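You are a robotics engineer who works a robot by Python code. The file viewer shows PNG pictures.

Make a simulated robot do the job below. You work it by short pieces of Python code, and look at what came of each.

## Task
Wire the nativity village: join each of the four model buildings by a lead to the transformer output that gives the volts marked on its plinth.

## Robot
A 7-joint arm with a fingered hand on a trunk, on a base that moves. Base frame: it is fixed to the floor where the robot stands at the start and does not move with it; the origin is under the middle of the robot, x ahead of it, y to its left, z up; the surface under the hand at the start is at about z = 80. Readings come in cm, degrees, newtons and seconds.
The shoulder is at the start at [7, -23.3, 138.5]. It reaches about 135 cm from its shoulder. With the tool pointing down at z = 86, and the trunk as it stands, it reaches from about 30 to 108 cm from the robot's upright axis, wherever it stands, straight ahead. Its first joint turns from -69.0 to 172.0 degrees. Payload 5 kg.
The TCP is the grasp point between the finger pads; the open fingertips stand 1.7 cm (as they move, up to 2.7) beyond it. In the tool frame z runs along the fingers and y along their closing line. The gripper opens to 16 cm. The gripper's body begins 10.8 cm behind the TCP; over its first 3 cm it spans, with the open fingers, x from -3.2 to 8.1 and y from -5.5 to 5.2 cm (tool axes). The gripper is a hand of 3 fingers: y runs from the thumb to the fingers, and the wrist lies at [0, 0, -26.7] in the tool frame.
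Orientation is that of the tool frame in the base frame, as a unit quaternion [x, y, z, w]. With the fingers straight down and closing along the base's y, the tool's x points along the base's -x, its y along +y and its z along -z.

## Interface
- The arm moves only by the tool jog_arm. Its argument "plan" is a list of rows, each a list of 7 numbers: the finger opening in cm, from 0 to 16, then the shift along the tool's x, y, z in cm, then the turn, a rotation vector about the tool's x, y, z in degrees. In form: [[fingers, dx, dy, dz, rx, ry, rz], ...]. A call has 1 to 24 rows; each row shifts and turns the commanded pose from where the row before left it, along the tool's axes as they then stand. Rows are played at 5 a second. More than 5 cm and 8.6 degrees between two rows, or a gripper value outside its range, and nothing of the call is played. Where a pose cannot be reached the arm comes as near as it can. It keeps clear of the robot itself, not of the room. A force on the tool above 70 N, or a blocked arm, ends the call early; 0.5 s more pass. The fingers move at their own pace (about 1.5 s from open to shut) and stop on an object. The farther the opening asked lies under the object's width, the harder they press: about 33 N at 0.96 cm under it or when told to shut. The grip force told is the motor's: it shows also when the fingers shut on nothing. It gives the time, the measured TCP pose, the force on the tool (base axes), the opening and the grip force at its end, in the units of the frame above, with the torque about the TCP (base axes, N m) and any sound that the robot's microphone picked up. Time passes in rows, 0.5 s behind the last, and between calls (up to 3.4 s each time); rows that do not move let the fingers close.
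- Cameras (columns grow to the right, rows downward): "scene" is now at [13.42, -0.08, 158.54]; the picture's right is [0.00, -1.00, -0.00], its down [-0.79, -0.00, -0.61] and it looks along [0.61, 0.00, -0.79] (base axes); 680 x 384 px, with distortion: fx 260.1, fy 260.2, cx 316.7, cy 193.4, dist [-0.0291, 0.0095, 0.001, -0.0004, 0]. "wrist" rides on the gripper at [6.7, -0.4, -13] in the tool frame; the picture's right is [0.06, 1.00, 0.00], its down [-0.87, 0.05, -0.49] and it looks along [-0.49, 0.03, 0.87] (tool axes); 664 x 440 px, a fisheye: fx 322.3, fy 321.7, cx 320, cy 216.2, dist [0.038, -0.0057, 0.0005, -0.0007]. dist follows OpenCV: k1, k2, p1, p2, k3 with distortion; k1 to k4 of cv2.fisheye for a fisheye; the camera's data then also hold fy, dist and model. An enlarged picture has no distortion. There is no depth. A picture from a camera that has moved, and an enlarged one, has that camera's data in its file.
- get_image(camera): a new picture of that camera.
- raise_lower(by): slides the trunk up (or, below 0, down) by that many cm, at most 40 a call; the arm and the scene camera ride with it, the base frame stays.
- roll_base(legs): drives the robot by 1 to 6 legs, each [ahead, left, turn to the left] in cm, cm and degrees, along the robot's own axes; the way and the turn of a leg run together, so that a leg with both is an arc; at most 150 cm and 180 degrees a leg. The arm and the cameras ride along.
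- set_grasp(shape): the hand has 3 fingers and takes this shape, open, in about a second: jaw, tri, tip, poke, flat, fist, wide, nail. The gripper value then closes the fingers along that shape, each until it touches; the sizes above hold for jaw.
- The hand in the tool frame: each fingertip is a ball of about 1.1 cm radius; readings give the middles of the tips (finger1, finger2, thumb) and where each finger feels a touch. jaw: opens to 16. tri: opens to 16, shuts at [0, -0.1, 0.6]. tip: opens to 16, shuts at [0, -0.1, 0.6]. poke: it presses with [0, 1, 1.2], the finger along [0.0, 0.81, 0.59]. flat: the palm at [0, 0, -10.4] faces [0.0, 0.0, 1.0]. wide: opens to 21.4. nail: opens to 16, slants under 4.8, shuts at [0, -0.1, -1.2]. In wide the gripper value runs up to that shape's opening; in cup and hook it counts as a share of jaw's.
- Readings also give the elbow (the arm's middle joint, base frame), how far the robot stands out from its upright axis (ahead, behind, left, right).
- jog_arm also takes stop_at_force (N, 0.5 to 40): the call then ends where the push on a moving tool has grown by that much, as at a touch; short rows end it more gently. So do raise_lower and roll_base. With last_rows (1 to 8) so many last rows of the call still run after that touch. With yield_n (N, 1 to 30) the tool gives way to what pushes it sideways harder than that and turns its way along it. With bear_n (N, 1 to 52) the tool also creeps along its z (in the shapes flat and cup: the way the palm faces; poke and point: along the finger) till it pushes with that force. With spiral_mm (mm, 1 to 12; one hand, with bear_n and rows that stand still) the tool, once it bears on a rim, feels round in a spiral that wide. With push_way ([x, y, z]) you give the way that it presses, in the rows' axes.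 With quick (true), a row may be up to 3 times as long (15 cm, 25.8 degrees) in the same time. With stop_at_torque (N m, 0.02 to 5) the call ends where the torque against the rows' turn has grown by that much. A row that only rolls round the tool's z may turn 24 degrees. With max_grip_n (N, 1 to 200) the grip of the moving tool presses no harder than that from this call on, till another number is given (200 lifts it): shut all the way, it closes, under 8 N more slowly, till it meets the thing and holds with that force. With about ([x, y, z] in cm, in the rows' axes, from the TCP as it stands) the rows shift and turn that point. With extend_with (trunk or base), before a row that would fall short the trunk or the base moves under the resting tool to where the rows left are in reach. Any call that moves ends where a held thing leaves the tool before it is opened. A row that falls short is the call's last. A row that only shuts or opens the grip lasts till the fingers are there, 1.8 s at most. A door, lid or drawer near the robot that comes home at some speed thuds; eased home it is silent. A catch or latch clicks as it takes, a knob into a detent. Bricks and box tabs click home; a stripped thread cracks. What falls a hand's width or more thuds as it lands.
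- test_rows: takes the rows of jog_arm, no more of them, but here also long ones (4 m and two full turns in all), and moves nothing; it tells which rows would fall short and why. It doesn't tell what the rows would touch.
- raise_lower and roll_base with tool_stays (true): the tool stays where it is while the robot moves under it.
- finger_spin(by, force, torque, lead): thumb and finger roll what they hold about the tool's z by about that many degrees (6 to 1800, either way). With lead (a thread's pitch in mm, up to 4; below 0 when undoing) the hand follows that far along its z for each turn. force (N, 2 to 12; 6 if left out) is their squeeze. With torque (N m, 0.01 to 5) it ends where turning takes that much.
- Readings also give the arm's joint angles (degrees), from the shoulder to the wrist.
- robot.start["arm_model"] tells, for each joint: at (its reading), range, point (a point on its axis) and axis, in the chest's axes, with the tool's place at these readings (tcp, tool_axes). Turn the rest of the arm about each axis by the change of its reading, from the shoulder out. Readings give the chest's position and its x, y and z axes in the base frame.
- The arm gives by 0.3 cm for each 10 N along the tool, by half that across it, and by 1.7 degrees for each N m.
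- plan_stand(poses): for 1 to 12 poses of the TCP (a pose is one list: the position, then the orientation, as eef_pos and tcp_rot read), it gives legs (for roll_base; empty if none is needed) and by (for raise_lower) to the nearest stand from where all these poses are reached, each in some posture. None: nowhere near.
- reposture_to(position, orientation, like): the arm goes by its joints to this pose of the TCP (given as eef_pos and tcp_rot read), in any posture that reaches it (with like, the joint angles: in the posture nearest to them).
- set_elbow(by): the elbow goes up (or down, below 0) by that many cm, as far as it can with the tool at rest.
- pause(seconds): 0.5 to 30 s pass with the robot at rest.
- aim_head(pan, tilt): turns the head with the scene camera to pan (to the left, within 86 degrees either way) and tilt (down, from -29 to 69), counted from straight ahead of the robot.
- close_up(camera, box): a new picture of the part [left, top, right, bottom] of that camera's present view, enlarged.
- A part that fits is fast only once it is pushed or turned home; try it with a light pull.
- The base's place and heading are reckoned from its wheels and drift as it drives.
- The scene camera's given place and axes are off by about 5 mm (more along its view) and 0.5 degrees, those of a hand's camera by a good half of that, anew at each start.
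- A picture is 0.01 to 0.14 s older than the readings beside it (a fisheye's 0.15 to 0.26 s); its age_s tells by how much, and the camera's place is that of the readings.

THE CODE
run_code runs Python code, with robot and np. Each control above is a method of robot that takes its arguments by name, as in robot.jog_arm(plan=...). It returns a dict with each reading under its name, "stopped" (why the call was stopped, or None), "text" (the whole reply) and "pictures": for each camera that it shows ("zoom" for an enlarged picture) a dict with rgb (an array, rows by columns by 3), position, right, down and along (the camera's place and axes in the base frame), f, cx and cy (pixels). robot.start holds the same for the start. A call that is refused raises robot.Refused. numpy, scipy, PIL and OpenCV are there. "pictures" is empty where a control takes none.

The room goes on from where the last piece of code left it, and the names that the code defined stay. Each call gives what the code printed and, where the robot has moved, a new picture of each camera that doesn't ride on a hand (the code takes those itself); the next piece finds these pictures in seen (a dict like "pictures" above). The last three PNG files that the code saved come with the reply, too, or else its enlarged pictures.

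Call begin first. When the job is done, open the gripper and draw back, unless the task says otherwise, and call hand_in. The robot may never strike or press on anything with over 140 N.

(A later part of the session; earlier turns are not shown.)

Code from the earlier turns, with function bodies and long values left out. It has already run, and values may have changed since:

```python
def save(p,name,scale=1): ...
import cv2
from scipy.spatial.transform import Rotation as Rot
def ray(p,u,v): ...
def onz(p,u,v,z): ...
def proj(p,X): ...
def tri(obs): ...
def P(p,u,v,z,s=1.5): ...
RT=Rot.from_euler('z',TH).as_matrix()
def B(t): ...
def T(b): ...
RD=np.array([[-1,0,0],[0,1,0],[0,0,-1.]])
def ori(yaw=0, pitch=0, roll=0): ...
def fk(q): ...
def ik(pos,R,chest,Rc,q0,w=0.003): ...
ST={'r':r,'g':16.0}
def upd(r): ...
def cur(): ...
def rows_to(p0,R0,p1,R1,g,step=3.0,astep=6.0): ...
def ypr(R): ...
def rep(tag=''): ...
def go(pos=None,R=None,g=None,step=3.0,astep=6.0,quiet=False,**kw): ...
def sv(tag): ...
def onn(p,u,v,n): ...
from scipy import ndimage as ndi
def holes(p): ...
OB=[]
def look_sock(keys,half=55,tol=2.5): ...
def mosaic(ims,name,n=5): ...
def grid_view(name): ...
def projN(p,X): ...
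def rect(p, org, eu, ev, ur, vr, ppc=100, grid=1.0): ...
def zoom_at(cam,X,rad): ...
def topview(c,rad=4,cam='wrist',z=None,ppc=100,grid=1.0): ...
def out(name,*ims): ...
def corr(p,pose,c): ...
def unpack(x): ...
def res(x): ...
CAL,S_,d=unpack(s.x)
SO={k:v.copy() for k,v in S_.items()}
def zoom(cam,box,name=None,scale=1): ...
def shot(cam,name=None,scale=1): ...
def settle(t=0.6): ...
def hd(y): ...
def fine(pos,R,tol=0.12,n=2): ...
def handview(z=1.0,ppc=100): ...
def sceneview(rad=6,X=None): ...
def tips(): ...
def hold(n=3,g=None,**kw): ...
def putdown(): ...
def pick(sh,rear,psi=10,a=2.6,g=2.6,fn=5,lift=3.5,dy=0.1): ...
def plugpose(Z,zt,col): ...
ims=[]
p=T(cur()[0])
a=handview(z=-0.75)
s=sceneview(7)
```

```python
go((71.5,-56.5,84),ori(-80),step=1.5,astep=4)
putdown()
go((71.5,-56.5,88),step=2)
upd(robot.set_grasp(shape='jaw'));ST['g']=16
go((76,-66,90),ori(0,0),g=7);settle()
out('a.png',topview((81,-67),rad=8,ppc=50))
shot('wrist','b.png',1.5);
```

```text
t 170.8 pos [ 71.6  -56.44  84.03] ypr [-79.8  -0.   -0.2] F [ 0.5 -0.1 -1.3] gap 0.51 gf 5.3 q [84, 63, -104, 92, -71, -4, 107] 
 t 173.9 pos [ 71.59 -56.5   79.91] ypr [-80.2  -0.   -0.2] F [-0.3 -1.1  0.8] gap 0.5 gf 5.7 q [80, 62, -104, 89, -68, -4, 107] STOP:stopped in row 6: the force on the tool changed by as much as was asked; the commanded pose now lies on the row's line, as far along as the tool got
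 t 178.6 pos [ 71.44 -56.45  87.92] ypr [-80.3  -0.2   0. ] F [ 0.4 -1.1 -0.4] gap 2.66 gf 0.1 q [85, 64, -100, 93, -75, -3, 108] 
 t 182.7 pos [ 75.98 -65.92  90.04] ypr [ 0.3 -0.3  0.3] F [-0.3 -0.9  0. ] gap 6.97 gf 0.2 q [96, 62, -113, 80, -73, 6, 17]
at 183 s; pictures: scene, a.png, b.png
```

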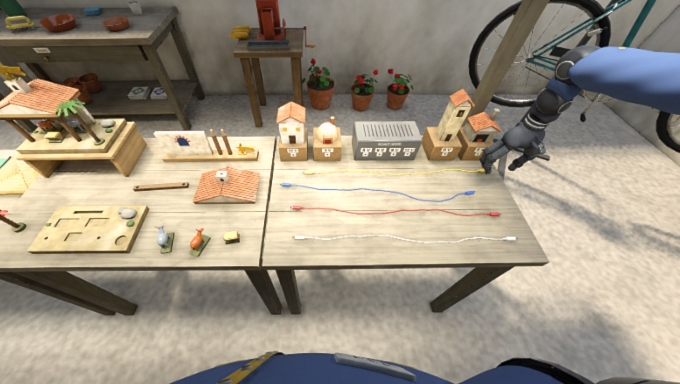

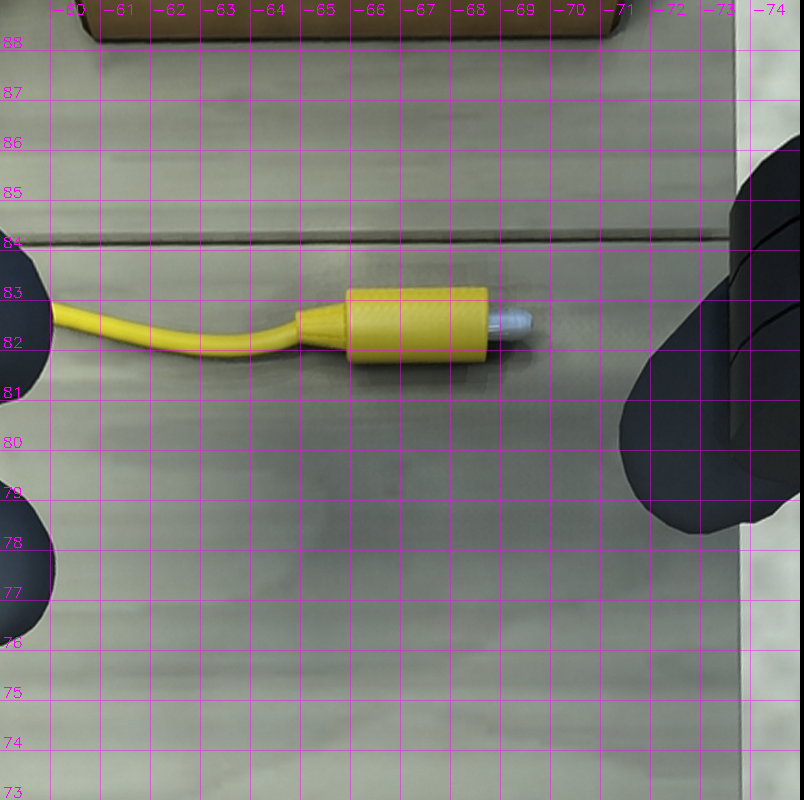

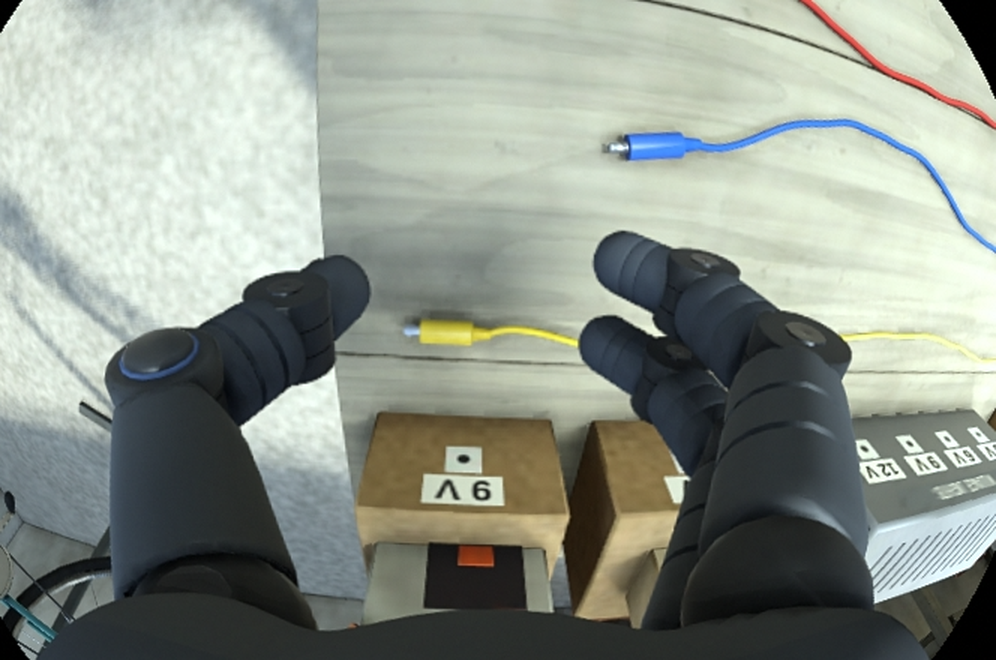

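```python
go((82.5,-70.9,86),ori(0,0),g=6,step=2);hold(2)
fine((82.5,-70.9,83.6),ori(0,0));rep()
go((82.5,-70.9,82.0),step=0.25,stop_at_force=1.5);tips()
p=T(cur()[0])
go(p+[-5.2,0,0],step=0.4,stop_at_force=6);tips()
go(T(cur()[0])+[0,0,5],step=1)
go((74,-67,88),g=9);settle()
out('a.png',topview((80,-66),rad=8,ppc=50))
```

```text
t 184.8 pos [ 82.46 -70.75  86.08] ypr [ 0.1 -0.   0. ] F [-0.5 -0.6 -0.7] gap 5.93 gf 0.2 q [92, 55, -115, 63, -69, 11, 9] 
 t 186.6 pos [ 82.64 -70.94  83.7 ] ypr [-0.3  0.2 -0. ] F [ 0.3 -0.3  0.5] gap 5.93 gf 0.1 q [91, 54, -117, 62, -66, 12, 10] 
 t 188.5 pos [ 82.52 -70.82  81.95] ypr [-0.3  0.2 -0. ] F [0.6 0.3 0.3] gap 5.94 gf 0.0 q [90, 54, -117, 61, -65, 12, 10] 
tips [[1.41, 4.02, 0.67], [-1.56, 4.11, 0.53], [0.0, -4.1, 0.44]] touch [None, [-0.53, 3.97, 1.04], None] gap 5.94 gf 0.0
 t 191.6 pos [ 77.29 -70.79  81.85] ypr [-0.3  0.2 -0. ] F [-0.3  0.3  0. ] gap 5.93 gf 0.0 q [90, 60, -116, 71, -65, 8, 12] 
tips [[1.45, 4.09, 0.69], [-1.56, 4.11, 0.53], [-0.01, -4.27, 0.52]] touch [None, [-0.54, 4.07, 0.96], None] gap 5.93 gf 0.0
 t 193.4 pos [ 77.3  -70.96  87.1 ] ypr [-0.2  0.1  0.4] F [-0.2  0.1 -0.4] gap 5.93 gf 0.1 q [97, 61, -119, 73, -69, 10, 13] 
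 t 194.2 pos [ 73.93 -66.75  87.65] ypr [-0.3  0.2  0.2] F [-0.  -0.5  0.1] gap 8.92 gf 0.1 q [100, 64, -120, 83, -69, 6, 19]
at 195 s; pictures: scene, a.png
```

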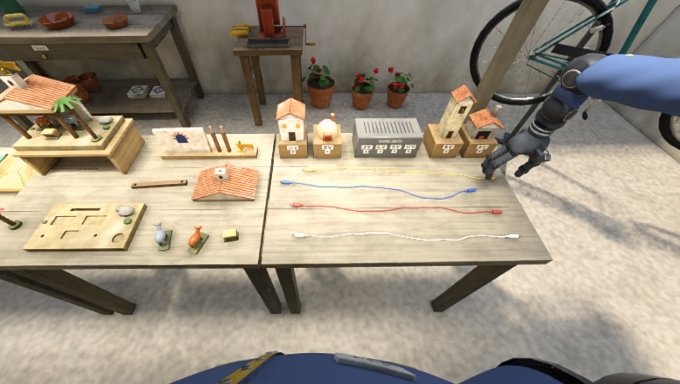

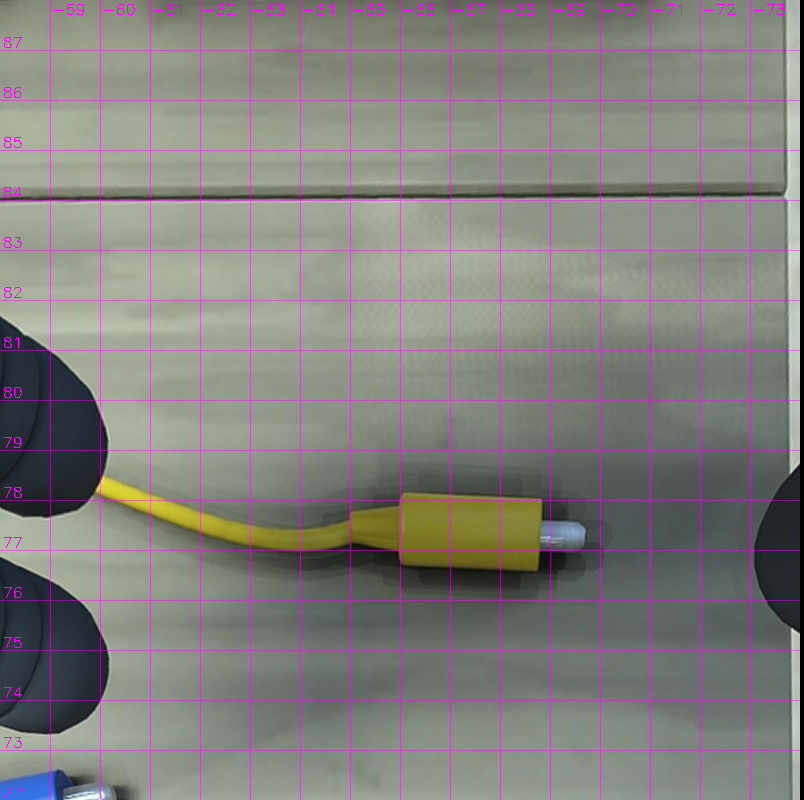

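```python
go((72,-35,92),ori(0,0),quiet=True)
go((76,1,89),ori(0,0),g=9);settle()
out('a.png',topview((80,2),rad=8,ppc=50))
def insR(roll,psi=8,pitch=0):
    return RT@Rot.from_euler('z',0.47,degrees=True).as_matrix()@Rot.from_euler('x',roll,degrees=True).as_matrix()@Rot.from_euler('z',psi,degrees=True).as_matrix()@RD
print('roll +25 tool z',T(insR(25)[:,2]))
def test(pos,R):
    p0,R0=cur();rv=np.degrees(Rot.from_matrix(R0.T@R).as_rotvec())
    r=robot.test_rows(plan=[[ST['g']]+[float(x) for x in R0.T@(B(pos)-p0)]+[float(x) for x in rv]])
    return r['text'].split('\n')[0][:300]
for k,ro in [('B12',-35),('T3',-25),('T6',-25),('T9',-25),('T9',25),('B9',35),('B6',-20),('B6',20)]:
    print(k,ro,test(SO[k]+[-3,0,-0.7],insR(ro)))
```

```text
t 200.5 pos [75.94  0.64 89.42] ypr [0.  0.  0.1] F [ 0.4 -0.4  0. ] gap 8.95 gf 0.2 q [88, 17, -105, 92, -74, -3, 74] 
roll +25 tool z [-0.    0.42 -0.91]
B12 -35 would fall short: row 1 (row 1: joint 2, 5 at its end (1 is at the shoulder); short by 0.8 cm and 2.0 degrees; the last pose is in reach with the trunk moved by 5.0 cm; with extend_with the robot looks for a place from which the rows are in reach)
T3 -25 every row is in reach
T6 -25 every row is in reach
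T9 -25 every row is in reach
T9 25 every row is in reach
B9 35 every row is in reach
B6 -20 every row is in reach
B6 20 every row is in reach
at 201 s; pictures: scene, a.png
```

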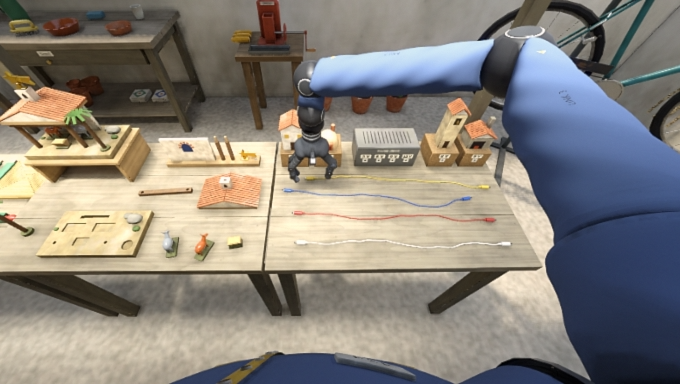

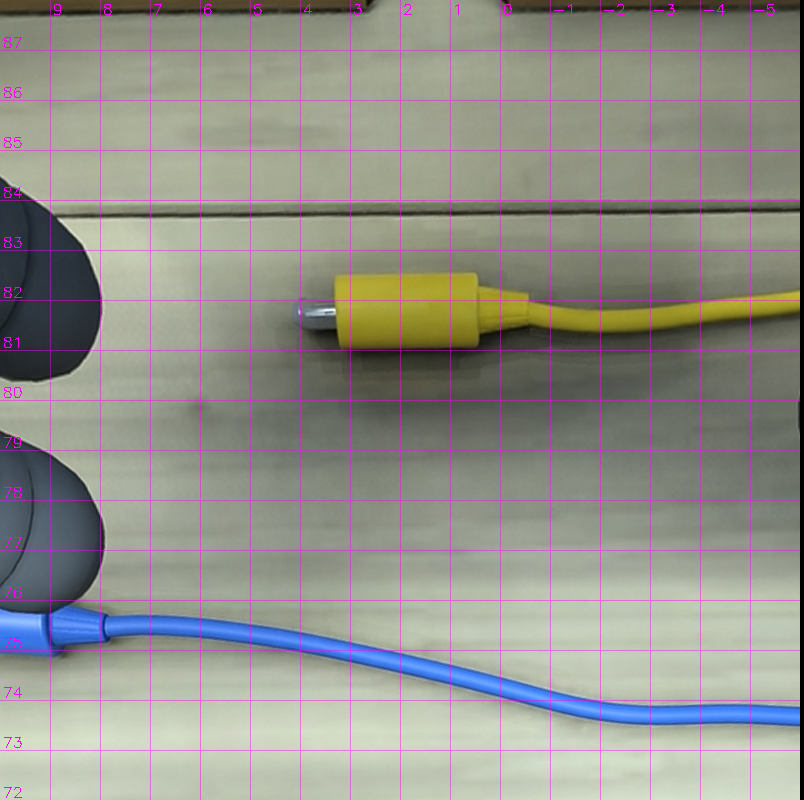

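```python
R=ori(0,0,-5)
go((81.75,-3.0,86.5),R,g=6,step=2);hold(2)
fine((81.75,-3.0,84),R);rep()
go((81.75,-3.0,82.3),step=0.25,stop_at_force=1.5);tips()
p=T(cur()[0])
go(p+[-3.4,0,0],step=0.4,stop_at_force=6);tips()
go(T(cur()[0])+[0,0,5],step=1)
go((72,0,89),ori(0),g=9,quiet=True)
upd(robot.set_grasp(shape='nail'));go(g=4.5);hold(4)
go((77.5,1,86),ori(90));settle()
out('a.png',topview((78,1),rad=4))
shot('wrist','b.png',1.5);
```

```text
t 202.4 pos [81.65 -2.67 86.34] ypr [-0.1 -0.5 -4.9] F [-0.4  0.5 -0.4] gap 5.8 gf 0.2 q [92, 13, -115, 82, -70, 4, 69] 
 t 204.4 pos [81.72 -2.98 83.89] ypr [-0.2 -0.3 -5. ] F [-0.4  0.1  0.2] gap 6.02 gf 0.1 q [90, 13, -116, 81, -69, 2, 68] 
 t 206.1 pos [81.77 -3.09 82.27] ypr [-0.2 -0.3 -5. ] F [-0.5  0.2  0.7] gap 6.02 gf 0.1 q [89, 12, -116, 80, -68, 2, 68] 
tips [[1.53, 4.15, 0.59], [-1.56, 4.19, 0.68], [-0.04, -4.21, 0.46]] touch [None, [-0.63, 4.1, 1.11], None] gap 6.02 gf 0.1
 t 208.3 pos [78.44 -3.12 82.21] ypr [-0.1 -0.2 -4.9] F [ 0.4 -0.5  0.6] gap 6.02 gf 0.1 q [89, 14, -116, 86, -69, -1, 71] 
tips [[1.49, 3.96, 0.62], [-1.48, 4.0, 0.56], [-0.04, -4.21, 0.46]] touch [[0.58, 4.08, 1.09], [-0.92, 4.06, 1.2], None] gap 6.02 gf 0.1
 t 209.9 pos [78.6  -3.1  87.24] ypr [-0.2 -0.2 -4.9] F [-0.1 -0.1  0.2] gap 6.03 gf 0.2 q [92, 15, -113, 88, -72, 1, 72] 
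 t 214.7 pos [71.69 -0.15 88.98] ypr [ 0.1 -0.2 -0.2] F [-0.   0.1 -0.2] gap 4.28 gf 0.0 q [95, 18, -114, 100, -68, 0, 81] 
 t 219.1 pos [77.71  1.09 85.91] ypr [89.9  0.1 -0.1] F [ 0.2 -0.8  1.1] gap 4.3 gf 0.1 q [100, 10, -127, 91, -54, 8, -10]
at 220 s; pictures: scene, a.png, b.png
```

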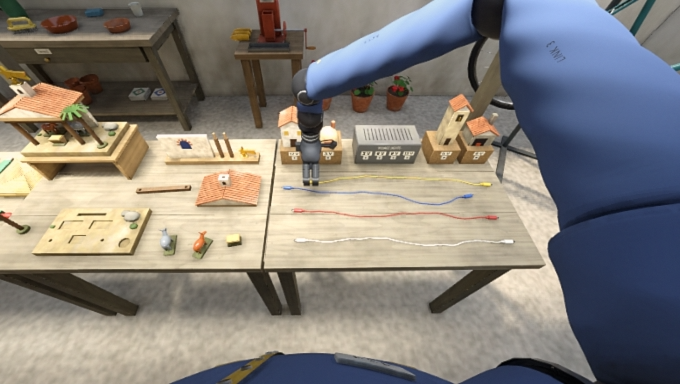

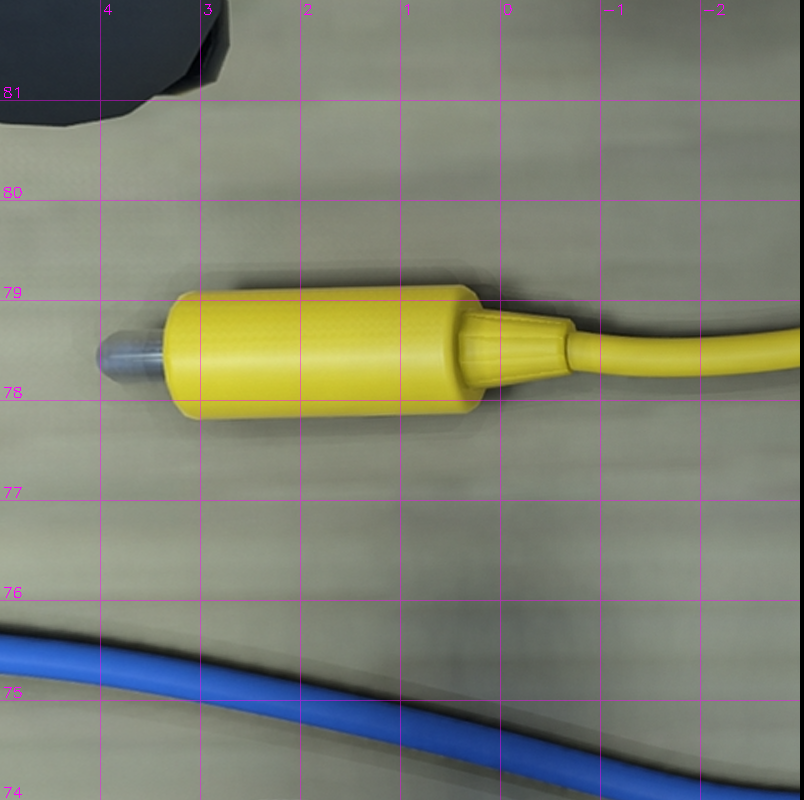

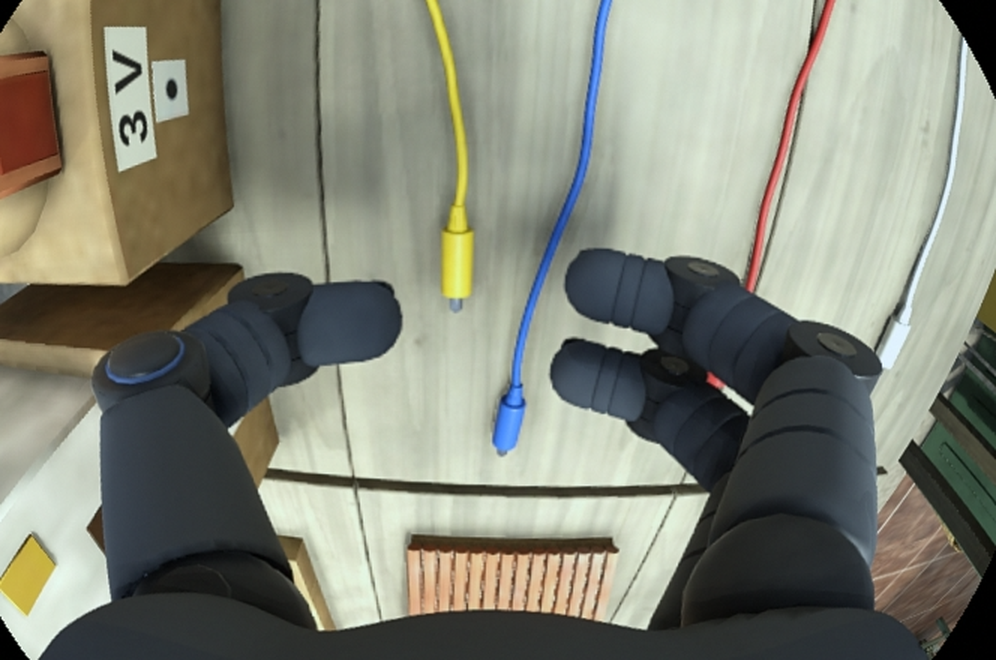

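```python
def pick(sh,rear,psi=7,a=2.6,g=2.5,gs=(1.3,0.7,0.12),fn=20,lift=4.0,dy=0.05):
    sh=np.array([sh[0],sh[1],0.]);rear=np.array([rear[0],rear[1],0.])
    d=sh-rear;yw=np.degrees(np.arctan2(d[1],d[0]));print('plug yaw',yw,'len',np.linalg.norm(d))
    c=(sh+rear)/2-(a-1.39)*hd(yw)+dy*hd(yw+90);R=ori(yw+psi)
    hold(4,g=g)
    go((c[0],c[1],max(82.0,min(T(cur()[0])[2],86))),R,g=g,quiet=True)
    fine((c[0],c[1],81.1),R,tol=0.1,n=3)
    go((c[0],c[1],79.5),R,step=0.25,stop_at_force=2.5,quiet=True)
    hold(3,bear_n=3);rep('down');print('err',T(cur()[0])[:2]-c[:2])
    a_=handview(z=cur()[0][2]-80.63)
    for gg in gs: hold(4,g=gg,max_grip_n=fn,bear_n=3)
    rep('shut');tips()
    p=T(cur()[0])
    go(p+[0,0,1.0],step=0.4,quiet=True)
    go(p+[0,0,lift],step=0.8,quiet=True);settle();rep('up');tips()
    return a_,handview(z=-0.75)
out('a.png',*pick((78.44,3.12),(78.51,0.35)))
out('b.png',sceneview(7))
```

```text
plug yaw 91.44759968685662 len 2.770884335370208
 t 226.5 pos [78.47  0.42 79.88] ypr [98.6  0.1 -0.1] F [0.4 0.5 1.9] gap 2.43 gf 0.1 q [95, 10, -128, 86, -53, 6, -22] STOP:stopped in row 7: the force on the tool changed by as much as was asked; the commanded pose now lies on the row's line, as far along as the tool got
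down t 227.6 pos [78.49  0.4  79.89] ypr [98.5  0.2  0.1] F [0.1 0.5 2.7] gap 2.52 gf 0.0 q [95, 10, -128, 86, -53, 6, -22] 
err [ 0.03 -0.12]
shut t 231.8 pos [78.3   0.34 79.79] ypr [98.6  0.2  0.1] F [-0.7  0.   1.8] gap 0.44 gf 20.0 q [95, 10, -128, 87, -53, 6, -22] 
tips [[1.5, 1.09, -1.16], [-1.52, 1.3, -1.24], [0.0, -1.23, -1.36]] touch [[1.09, 0.6, -0.87], [-1.4, 0.5, -1.05], [-0.07, -0.48, -1.11]] gap 0.44 gf 20.0
up t 234.6 pos [78.31  0.35 83.79] ypr [98.6  0.2 -0. ] F [-0.2 -0.6 -0.6] gap 0.44 gf 19.9 q [97, 11, -126, 89, -55, 7, -21] 
tips [[1.5, 1.09, -1.16], [-1.52, 1.3, -1.24], [0.0, -1.23, -1.36]] touch [[0.99, 0.53, -0.93], [-1.38, 0.53, -0.98], [-0.07, -0.52, -1.11]] gap 0.44 gf 19.9
at 235 s; pictures: scene, a.png, b.png
```

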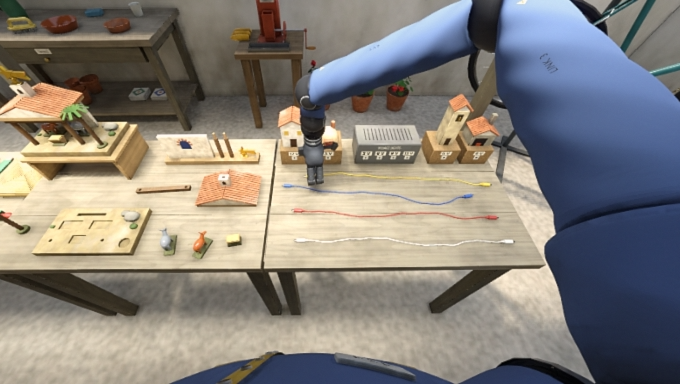

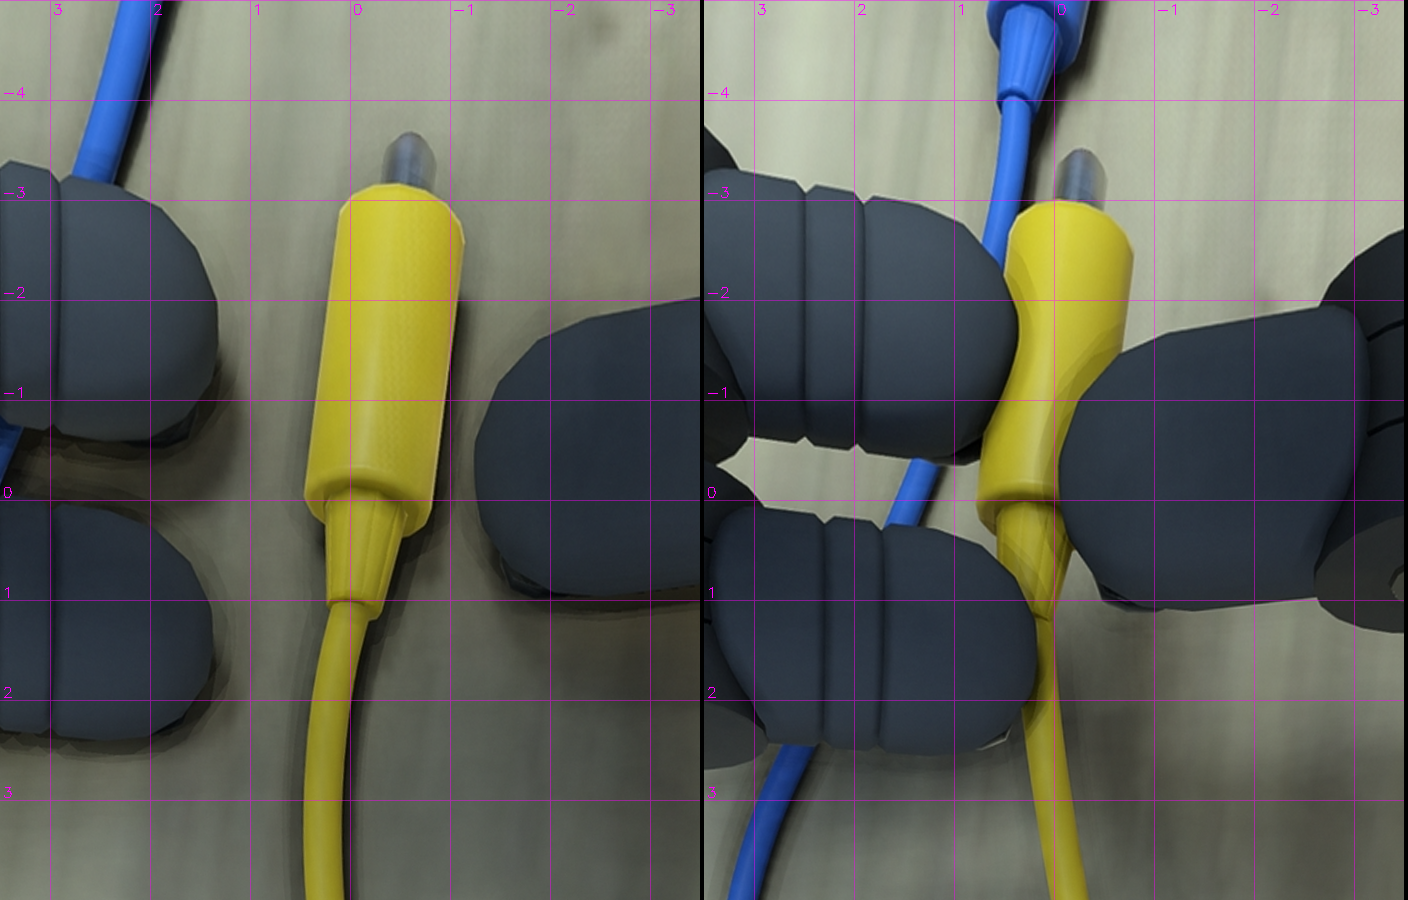

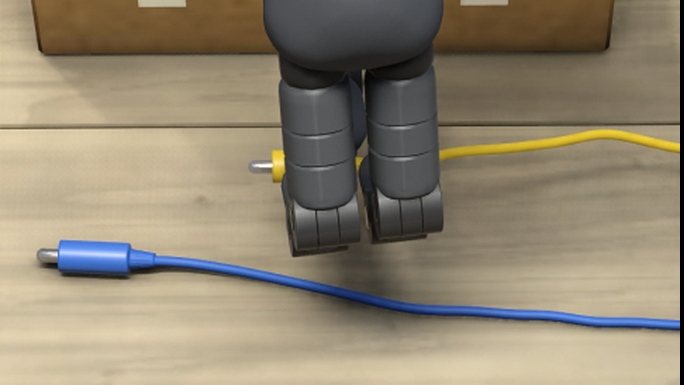

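```python
cp=np.array([o[4][1].T@(o[1]['position']-o[4][0]) for o in OB]);print(cp.mean(0),cp.std(0))
cr=Rot.from_matrix([o[4][1].T@np.array([o[1]['right'],o[1]['down'],o[1]['along']]).T for o in OB]);CRm=cr.mean()
print(np.degrees((cr*CRm.inv()).as_rotvec()).std(0))
r=robot.get_image(camera='wrist');p,R=cur();print(R.T@(r['pictures']['wrist']['position']-p),r.get('eef_pos'),p)
print(r['text'])
go((76,-3,85),ori(50),step=1.5,astep=4,quiet=True)
go((82,-5.4,83.2),insR(0,6.5),step=1.5,astep=4);settle();rep();tips()
out('a.png',handview(z=-0.75))
shot('wrist','b.png',1.5);
```

```text
[  6.68  -0.41 -12.94] [0.14 0.08 0.06]
[0.05 0.09 0.08]
[  6.69  -0.36 -12.78] None [71.4  32.17 83.79]
taken
 t 240.3 pos [81.91 -5.36 83.03] ypr [6.7 0.1 0.3] F [-0.7 -0.3  0.3] gap 0.44 gf 20.1 q [89, 18, -113, 84, -66, 1, 58] 
 t 240.9 pos [81.9  -5.36 83.03] ypr [6.9 0.1 0.3] F [ 0.1  0.2 -0.8] gap 0.44 gf 20.1 q [89, 18, -113, 84, -66, 1, 58] 
tips [[1.5, 1.09, -1.16], [-1.52, 1.3, -1.24], [0.0, -1.23, -1.36]] touch [[0.97, 0.47, -0.88], [-1.42, 0.39, -0.93], [-0.12, -0.45, -1.02]] gap 0.44 gf 20.1
at 241 s; pictures: scene, a.png, b.png
```

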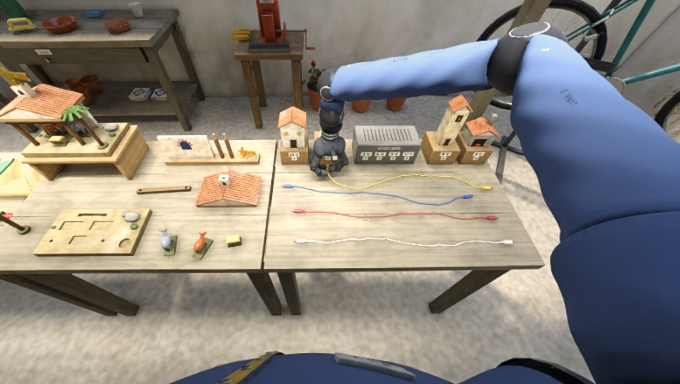

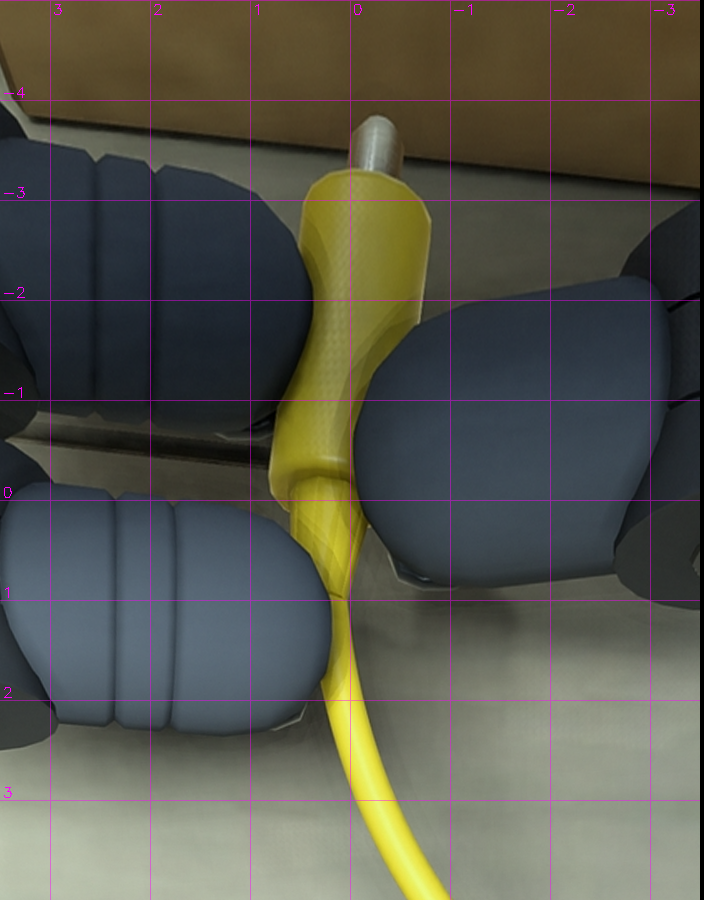

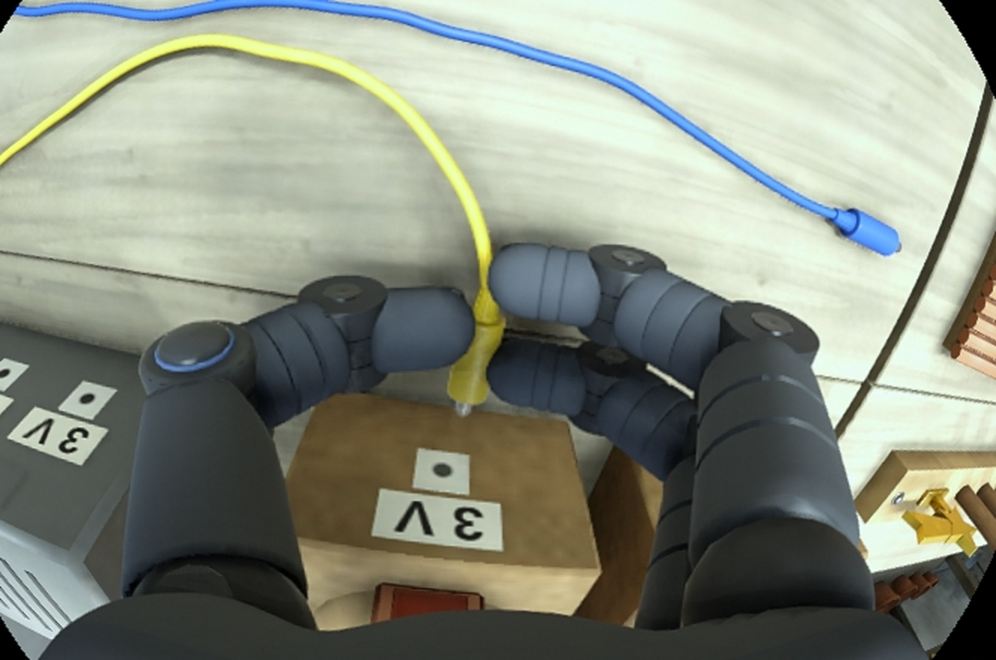

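```python
CP=cp.mean(0);CRM=CRm.as_matrix()
def axes(p): return np.array([p['right'],p['down'],p['along']]).T
def pose_from(p):
    R=Rot.from_matrix(axes(p)).as_matrix()@CRM.T
    return np.array(p['position'])-R@CP,R
def fixw(p):
    ps=pose_from(p);q=corr(p,ps,CAL);q['pose']=ps;ST['pose']=ps;return q
def zoom(cam,box,name=None,scale=1):
    p=robot.close_up(camera=cam,box=[int(b) for b in box])['pictures']['zoom']
    if cam=='wrist': p=fixw(p)
    if name: save(p,name,scale)
    return p
def shot(cam,name=None,scale=1):
    p=robot.get_image(camera=cam)['pictures'][cam]
    if cam=='wrist': p=fixw(p)
    if name: save(p,name,scale)
    return p
def toolcam(p):
    P0,R0=p['pose'];q=dict(p);q['position']=R0.T@(p['position']-P0)
    for a in('right','down','along'): q[a]=R0.T@p[a]
    return q
WT=toolcam(shot('wrist'))
def handzoom(c=(-1.8,0,-0.75),h=75):
    u,v=proj(WT,c);return zoom('wrist',[u-h,v-h,u+h,v+h])
def handview(z=-0.75,ppc=100):
    Z=handzoom((-1,0,z),100);ST['Z']=Z
    return rect(toolcam(Z),[0,0,z],[0,1,0],[1,0,0],(3.5,-3.5),(-5,4),ppc)
def pdir(yaw,pit):  # pin direction in the tool frame; yaw>0 toward thumb, pit>0 toward palm
    y,p=np.radians([yaw,pit]);return np.array([-np.cos(y)*np.cos(p),-np.sin(y)*np.cos(p),-np.sin(p)])
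RB,LB,LP,RP=0.625,2.78,0.9,0.25
def hulls(cam,S,d):
    e1=np.cross(d,[0,0,1.]);e1/=np.linalg.norm(e1);e2=np.cross(d,e1)
    t=np.linspace(0,2*np.pi,48,endpoint=False);circ=np.outer(np.cos(t),e1)+np.outer(np.sin(t),e2)
    def ring(a,r): return S-a*d+r*circ
    parts=[np.vstack([ring(0,RB),ring(LB,RB)]),np.vstack([ring(0,RP)]+[ring(-(LP-RP)-RP*np.sin(a),RP*np.cos(a)) for a in np.linspace(0,np.pi/2,6)]),np.vstack([ring(LB,0.41),ring(LB+1.05,0.27)])]
    return [cv2.convexHull(projN(cam,q).astype(np.float32))[:,0] for q in parts],projN(cam,ring(LB,RB))
def overlay(cam,S,d,sc=1.5,extra=()):
    im=cv2.resize(np.ascontiguousarray(cam['rgb']),None,fx=sc,fy=sc,interpolation=cv2.INTER_CUBIC)
    im=(255*(im/255.)**0.7).astype(np.uint8)
    hs,rr=hulls(cam,S,d)
    for h in hs+[rr]: cv2.polylines(im,[(((h+0.5)*sc-0.5)*16).astype(np.int32)],True,(255,0,255),1,cv2.LINE_AA,4)
    for X in extra:
        a=(proj(cam,X)+0.5)*sc-0.5;cv2.drawMarker(im,(int(round(a[0])),int(round(a[1]))),(0,255,0),cv2.MARKER_CROSS,14)
    return im
Z=handzoom();ZT_=toolcam(Z)
S=np.array([-2.75,-0.17,-0.75]);d=pdir(6.5,0)
out('a.png',overlay(ZT_,S,d,extra=[Z['pose'][1].T@(B(SO['B3'])-Z['pose'][0])]))
print(T(Z['pose'][0]),ypr(Z['pose'][1]),Z['rgb'].shape,Z['f'])
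```

```text
[82.  -5.3 83.1] [6.8  0.16 0.31] (664, 664, 3) 1357.3
at 241 s; pictures: a.png
```

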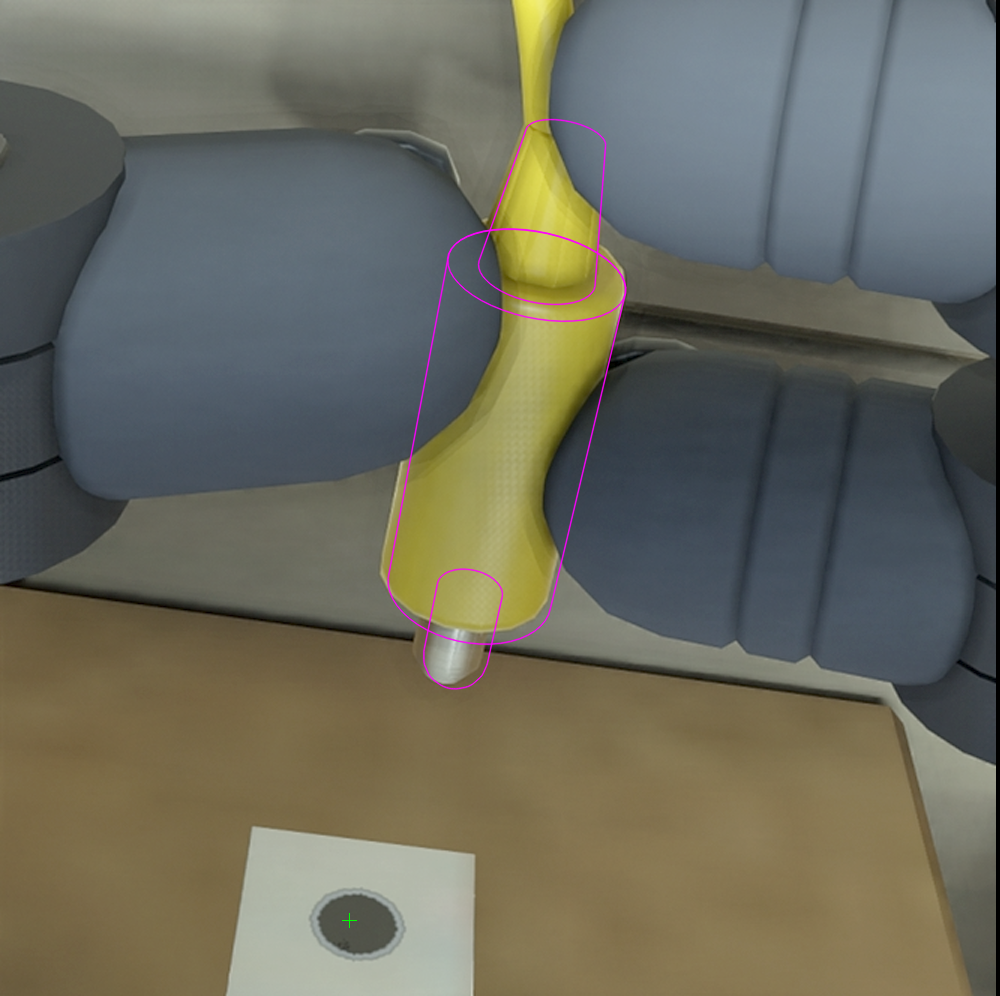

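```python
AX=hd(0.47)
PG={}
def setplug(cam,u,v,yaw,pit=0,z=-0.75,sc=1.5):
    c=onz(cam,(u+0.5)/sc-0.5,(v+0.5)/sc-0.5,z);d=pdir(yaw,pit)
    PG.update(d=d,yaw=yaw,pit=pit,tip=c+RP*d,S=c-(LP-RP)*d);print('tip',PG['tip'],'shoulder',PG['S'])
def insR(roll,psi=None,pit=None):
    psi=PG['yaw'] if psi is None else psi;pit=PG['pit'] if pit is None else pit
    E=lambda a,x:Rot.from_euler(a,x,degrees=True).as_matrix()
    return RT@E('z',0.47)@E('x',roll)@E('y',pit)@E('z',psi)@RD
def rel(dT,dR=None,step=0.5,astep=3,**kw):
    p0,R0=ST['pose'];R1=R0 if dR is None else dR
    rows=rows_to(p0,R0,p0+B(dT),R1,ST['g'],step,astep)
    for i in range(0,len(rows),24):
        r=upd(robot.jog_arm(plan=rows[i:i+24],**kw))
        if r['stopped']: print('STOP',r['stopped']);break
    return r
def findhole(Z,k,tol=0.5):
    uu=proj(Z,B(SO[k]));g=cv2.GaussianBlur(np.asarray(Z['rgb']).astype(np.float32).mean(2),(0,0),1.0)
    # white plate around the expected place -> dark blob in it
    im=rect(Z,B(SO[k]),B([0,1,0]),[0,0,1],(1.2,-1.2),(1.2,-1.2),100,0).astype(np.float32).mean(2)
    hi=np.percentile(im,80);m=im<0.72*hi
    lab,n=ndi.label(ndi.binary_opening(ndi.binary_fill_holes(m) if False else m,iterations=2));best=None
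    for i in range(1,n+1):
        mm=ndi.binary_fill_holes(lab==i);a=mm.sum()
        if not 1500<a<7000: continue
        ys,xs=np.nonzero(mm);ev=np.linalg.eigvalsh(np.cov(xs,ys))
        if ev[1]/ev[0]>1.5: continue
        e=np.array([0,1.2-xs.mean()/100,1.2-ys.mean()/100])
        if np.linalg.norm(e)<tol: best=SO[k]+e
    return best
def state(k,update=True,name=None):
    Z=handzoom((-2.6,0,-0.75),80);P0,R0=Z['pose']
    h=findhole(Z,k) if update else None
    if h is not None: HO[k]=h
    h_=HO.get(k,SO[k]);tip=T(P0+R0@PG['tip']);dw=T(R0@PG['d'])
    e=h_-tip;gap=e@AX;lat=e-gap*AX
    print(k,'hole',None if h is None else h,'gap %.2f'%gap,'off l %.2f z %.2f'%(lat[1],lat[2]),'dir yaw %.1f pitch %.1f'%(np.degrees(np.arctan2(dw[1],dw[0])),np.degrees(np.arcsin(dw[2]))),'F',T(ST['r'].get('mean force',ST['r']['contact_force'])).round(1))
    ST['Z']=Z;ST['ov']=overlay(toolcam(Z),PG['S'],PG['d'],extra=[R0.T@(B(h_)-P0)])
    if name: out(name,ST['ov'])
    return gap,lat
HO={}
def align(k,gap,roll=None,update=True,n=2,tol=0.04):
    for i in range(n):
        settle(0.5);state(k,update);P0,R0=ST['pose']
        R1=R0 if (roll is None or i>0) else insR(roll)
        tgt=B(HO.get(k,SO[k])-gap*AX)-R1@PG['tip']
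        dT=T(tgt-P0)
        if i>0 and np.linalg.norm(dT)<tol: return
        rel(dT,R1)
    settle(0.5);state(k,update)
setplug(ZT_,450,652,7.2)
print(T(insR(20,7,5)@pdir(7,5)))
align('B3',1.3,roll=0)
out('a.png',ST['ov']);out('b.png',sceneview(7))
```

```text
tip [-3.61 -0.32 -0.75] shoulder [-2.72 -0.21 -0.75]
[ 1.    0.01 -0.  ]
B3 hole [88.34 -5.48 83.92] gap 2.71 off l -0.30 z 0.05 dir yaw -0.4 pitch 0.1 F [-0.5  0.5 -0.6]
B3 hole [88.34 -5.5  83.85] gap 1.38 off l -0.02 z -0.14 dir yaw 0.7 pitch -0.1 F [-0.2  0.3 -0.5]
B3 hole [88.34 -5.64 83.96] gap 1.27 off l 0.05 z 0.14 dir yaw 0.7 pitch -0.1 F [ 0.4  0.5 -0.4]
at 244 s; pictures: scene, a.png, b.png
```

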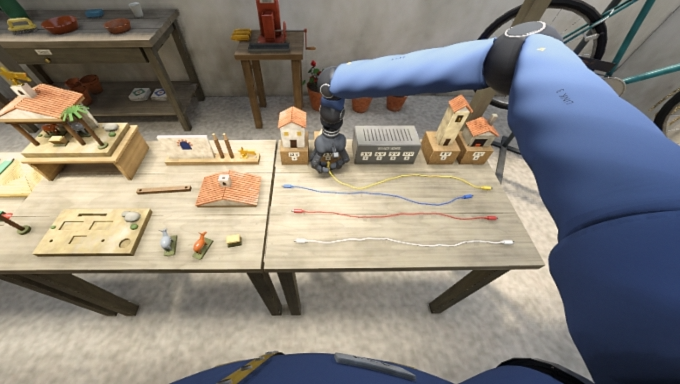

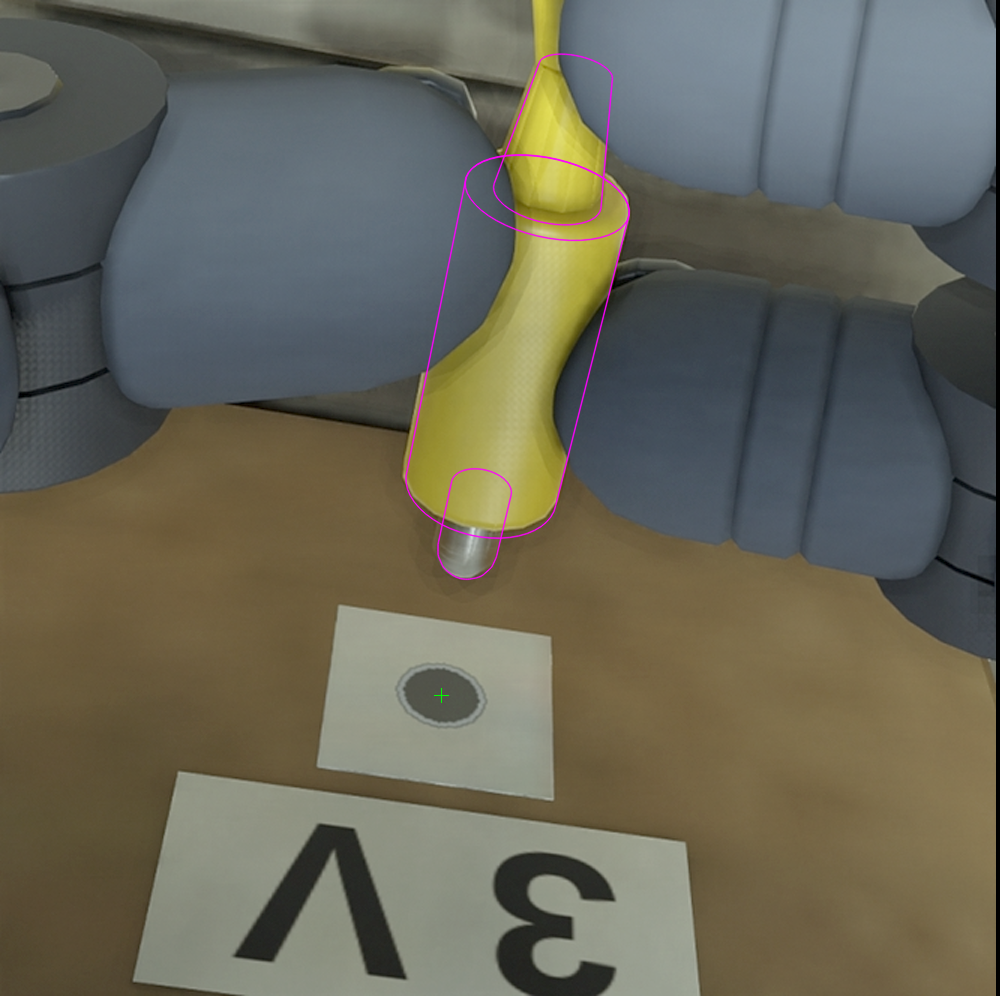

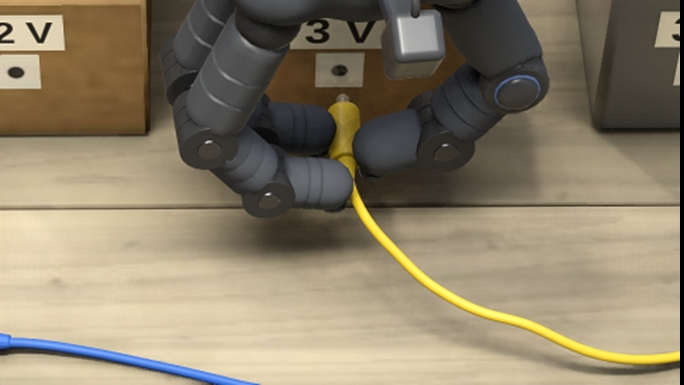

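```python
rel(np.array([0,0.04,0.07])+0.9*AX,step=0.3,stop_at_force=3)
hold(3);state('B3',False);a=ST['ov']
r=rel(0.9*AX,step=0.1,stop_at_force=3)
hold(3);state('B3',False);tips();print(ST['r']['text'])
out('a.png',a[200:900,150:850],ST['ov'][200:900,150:850])
```

```text
B3 hole None gap 0.34 off l -0.18 z 0.06 dir yaw 0.6 pitch -0.2 F [-0.2  0.2 -0.7]
STOP stopped in row 8: the force on the tool changed by as much as was asked; the commanded pose now lies on the row's line, as far along as the tool got
B3 hole None gap -0.26 off l -0.23 z 0.03 dir yaw 0.7 pitch -0.1 F [-1.4  0.2 -0. ]
tips [[1.5, 1.09, -1.16], [-1.52, 1.3, -1.24], [0.0, -1.23, -1.36]] touch [[0.99, 0.5, -0.96], [-1.38, 0.51, -0.99], [-0.25, -0.52, -1.06]] gap 0.41 gf 20.0
t: 248.6
eef_pos: [79.88, 29.33, 83.12]
tcp_rot: [-0.275, 0.962, -0.001, -0.001]
contact_force: [-1.6, -0.8, 0.2]
mean force: [-1.4, -0.4, -0.04]
wrist_torque: [0.02, -0.04, 0.02]
finger_gap: 0.41
grasp_force: 20.0
shape: nail
fingertips: [[1.5, 1.09, -1.16], [-1.52, 1.3, -1.24], [0.0, -1.23, -1.36]]
touch: [[0.99, 0.5, -0.96], [-1.38, 0.51, -0.99], [-0.25, -0.52, -1.06]]
joint angles: [88.6, 16.8, -113.5, 78.2, -66.4, 3.1, 53.9]
elbow: [71.05, -8.83, 136.51]
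joints allow a turn about the tool's z of: [120.0, -240.0]
trunk travel left (down, up): [-78.3, 15.7]
robot x, y, heading: [0.18, 0.18, 23.4]
stands out: [91.3, 28.0, 28.0, 46.3]
chest position: [0.76, -0.12, 139.34]
chest axes: [[0.9185, 0.3955, -0.0054], [-0.3954, 0.9185, 0.0025], [0.006, -0.0002, 1.0]]
head pan, tilt: [0.1, 52.1]
at 249 s; pictures: scene, a.png
```

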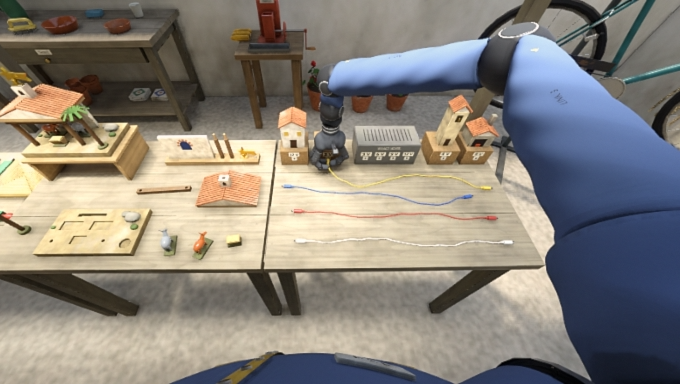

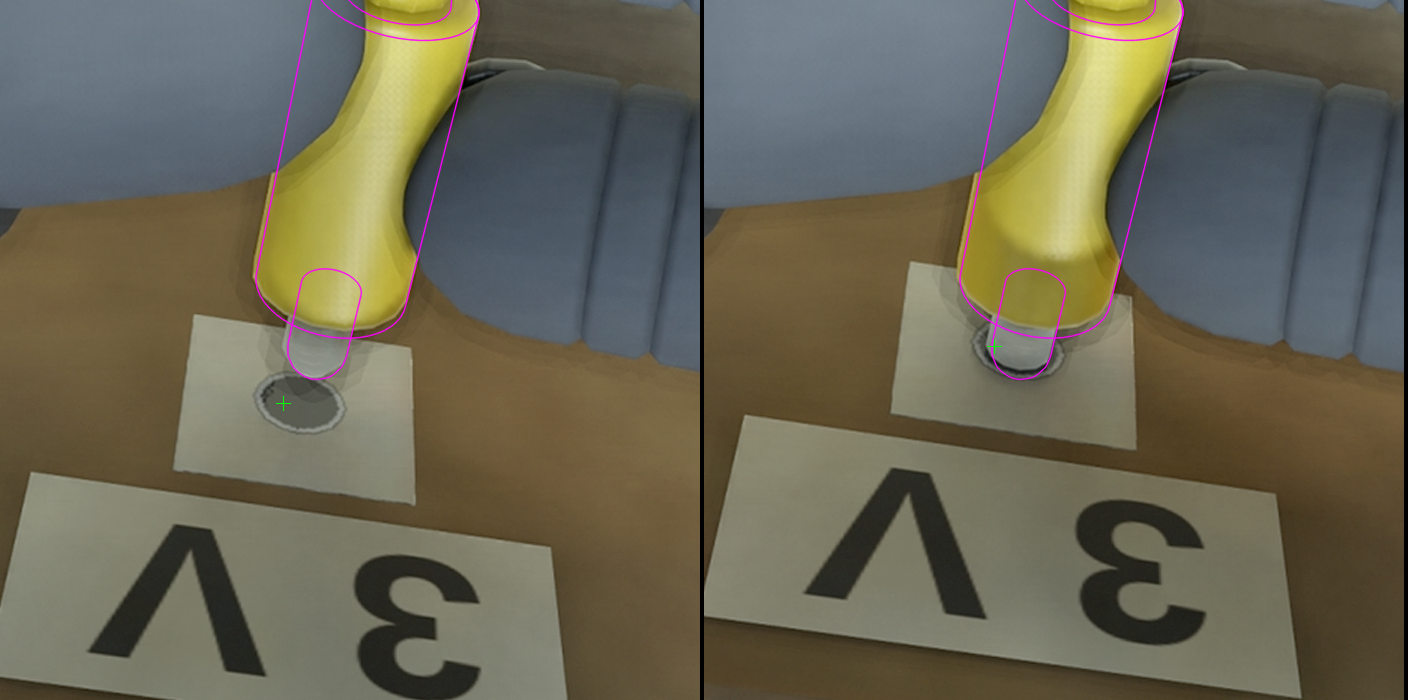

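```python
def snd(r):
    return [l for l in r['text'].split('\n') if any(w in l.lower() for w in('sound','heard','click','thud','micro'))]
ims=[]
for i in range(4):
    r=rel(0.2*AX,step=0.1,stop_at_force=12);print(snd(r))
    r=hold(3);print(snd(r));state('B3',False);ims.append(ST['ov'][300:750,280:680])
    if T(r['mean force'])[0]<-12: break
tips();out('a.png',*ims)
```

```text
[]
[]
B3 hole None gap -0.30 off l -0.20 z 0.07 dir yaw 0.8 pitch -0.0 F [-3.6  1.   0.8]
[]
[]
B3 hole None gap -0.70 off l -0.18 z 0.16 dir yaw 0.9 pitch 0.1 F [-8.5  1.   1.7]
[]
[]
B3 hole None gap -0.66 off l -0.13 z 0.16 dir yaw 0.7 pitch -0.1 F [-10.6  -0.    0.9]
[]
[]
B3 hole None gap -0.91 off l -0.15 z -0.02 dir yaw 0.7 pitch -0.0 F [-8.9  0.5  0.8]
tips [[1.5, 1.09, -1.16], [-1.52, 1.3, -1.24], [0.0, -1.23, -1.36]] touch [[1.15, 0.51, -0.91], [-1.41, 0.51, -1.01], [-0.16, -0.53, -0.93]] gap 0.41 gf 20.0
at 255 s; pictures: scene, a.png
```

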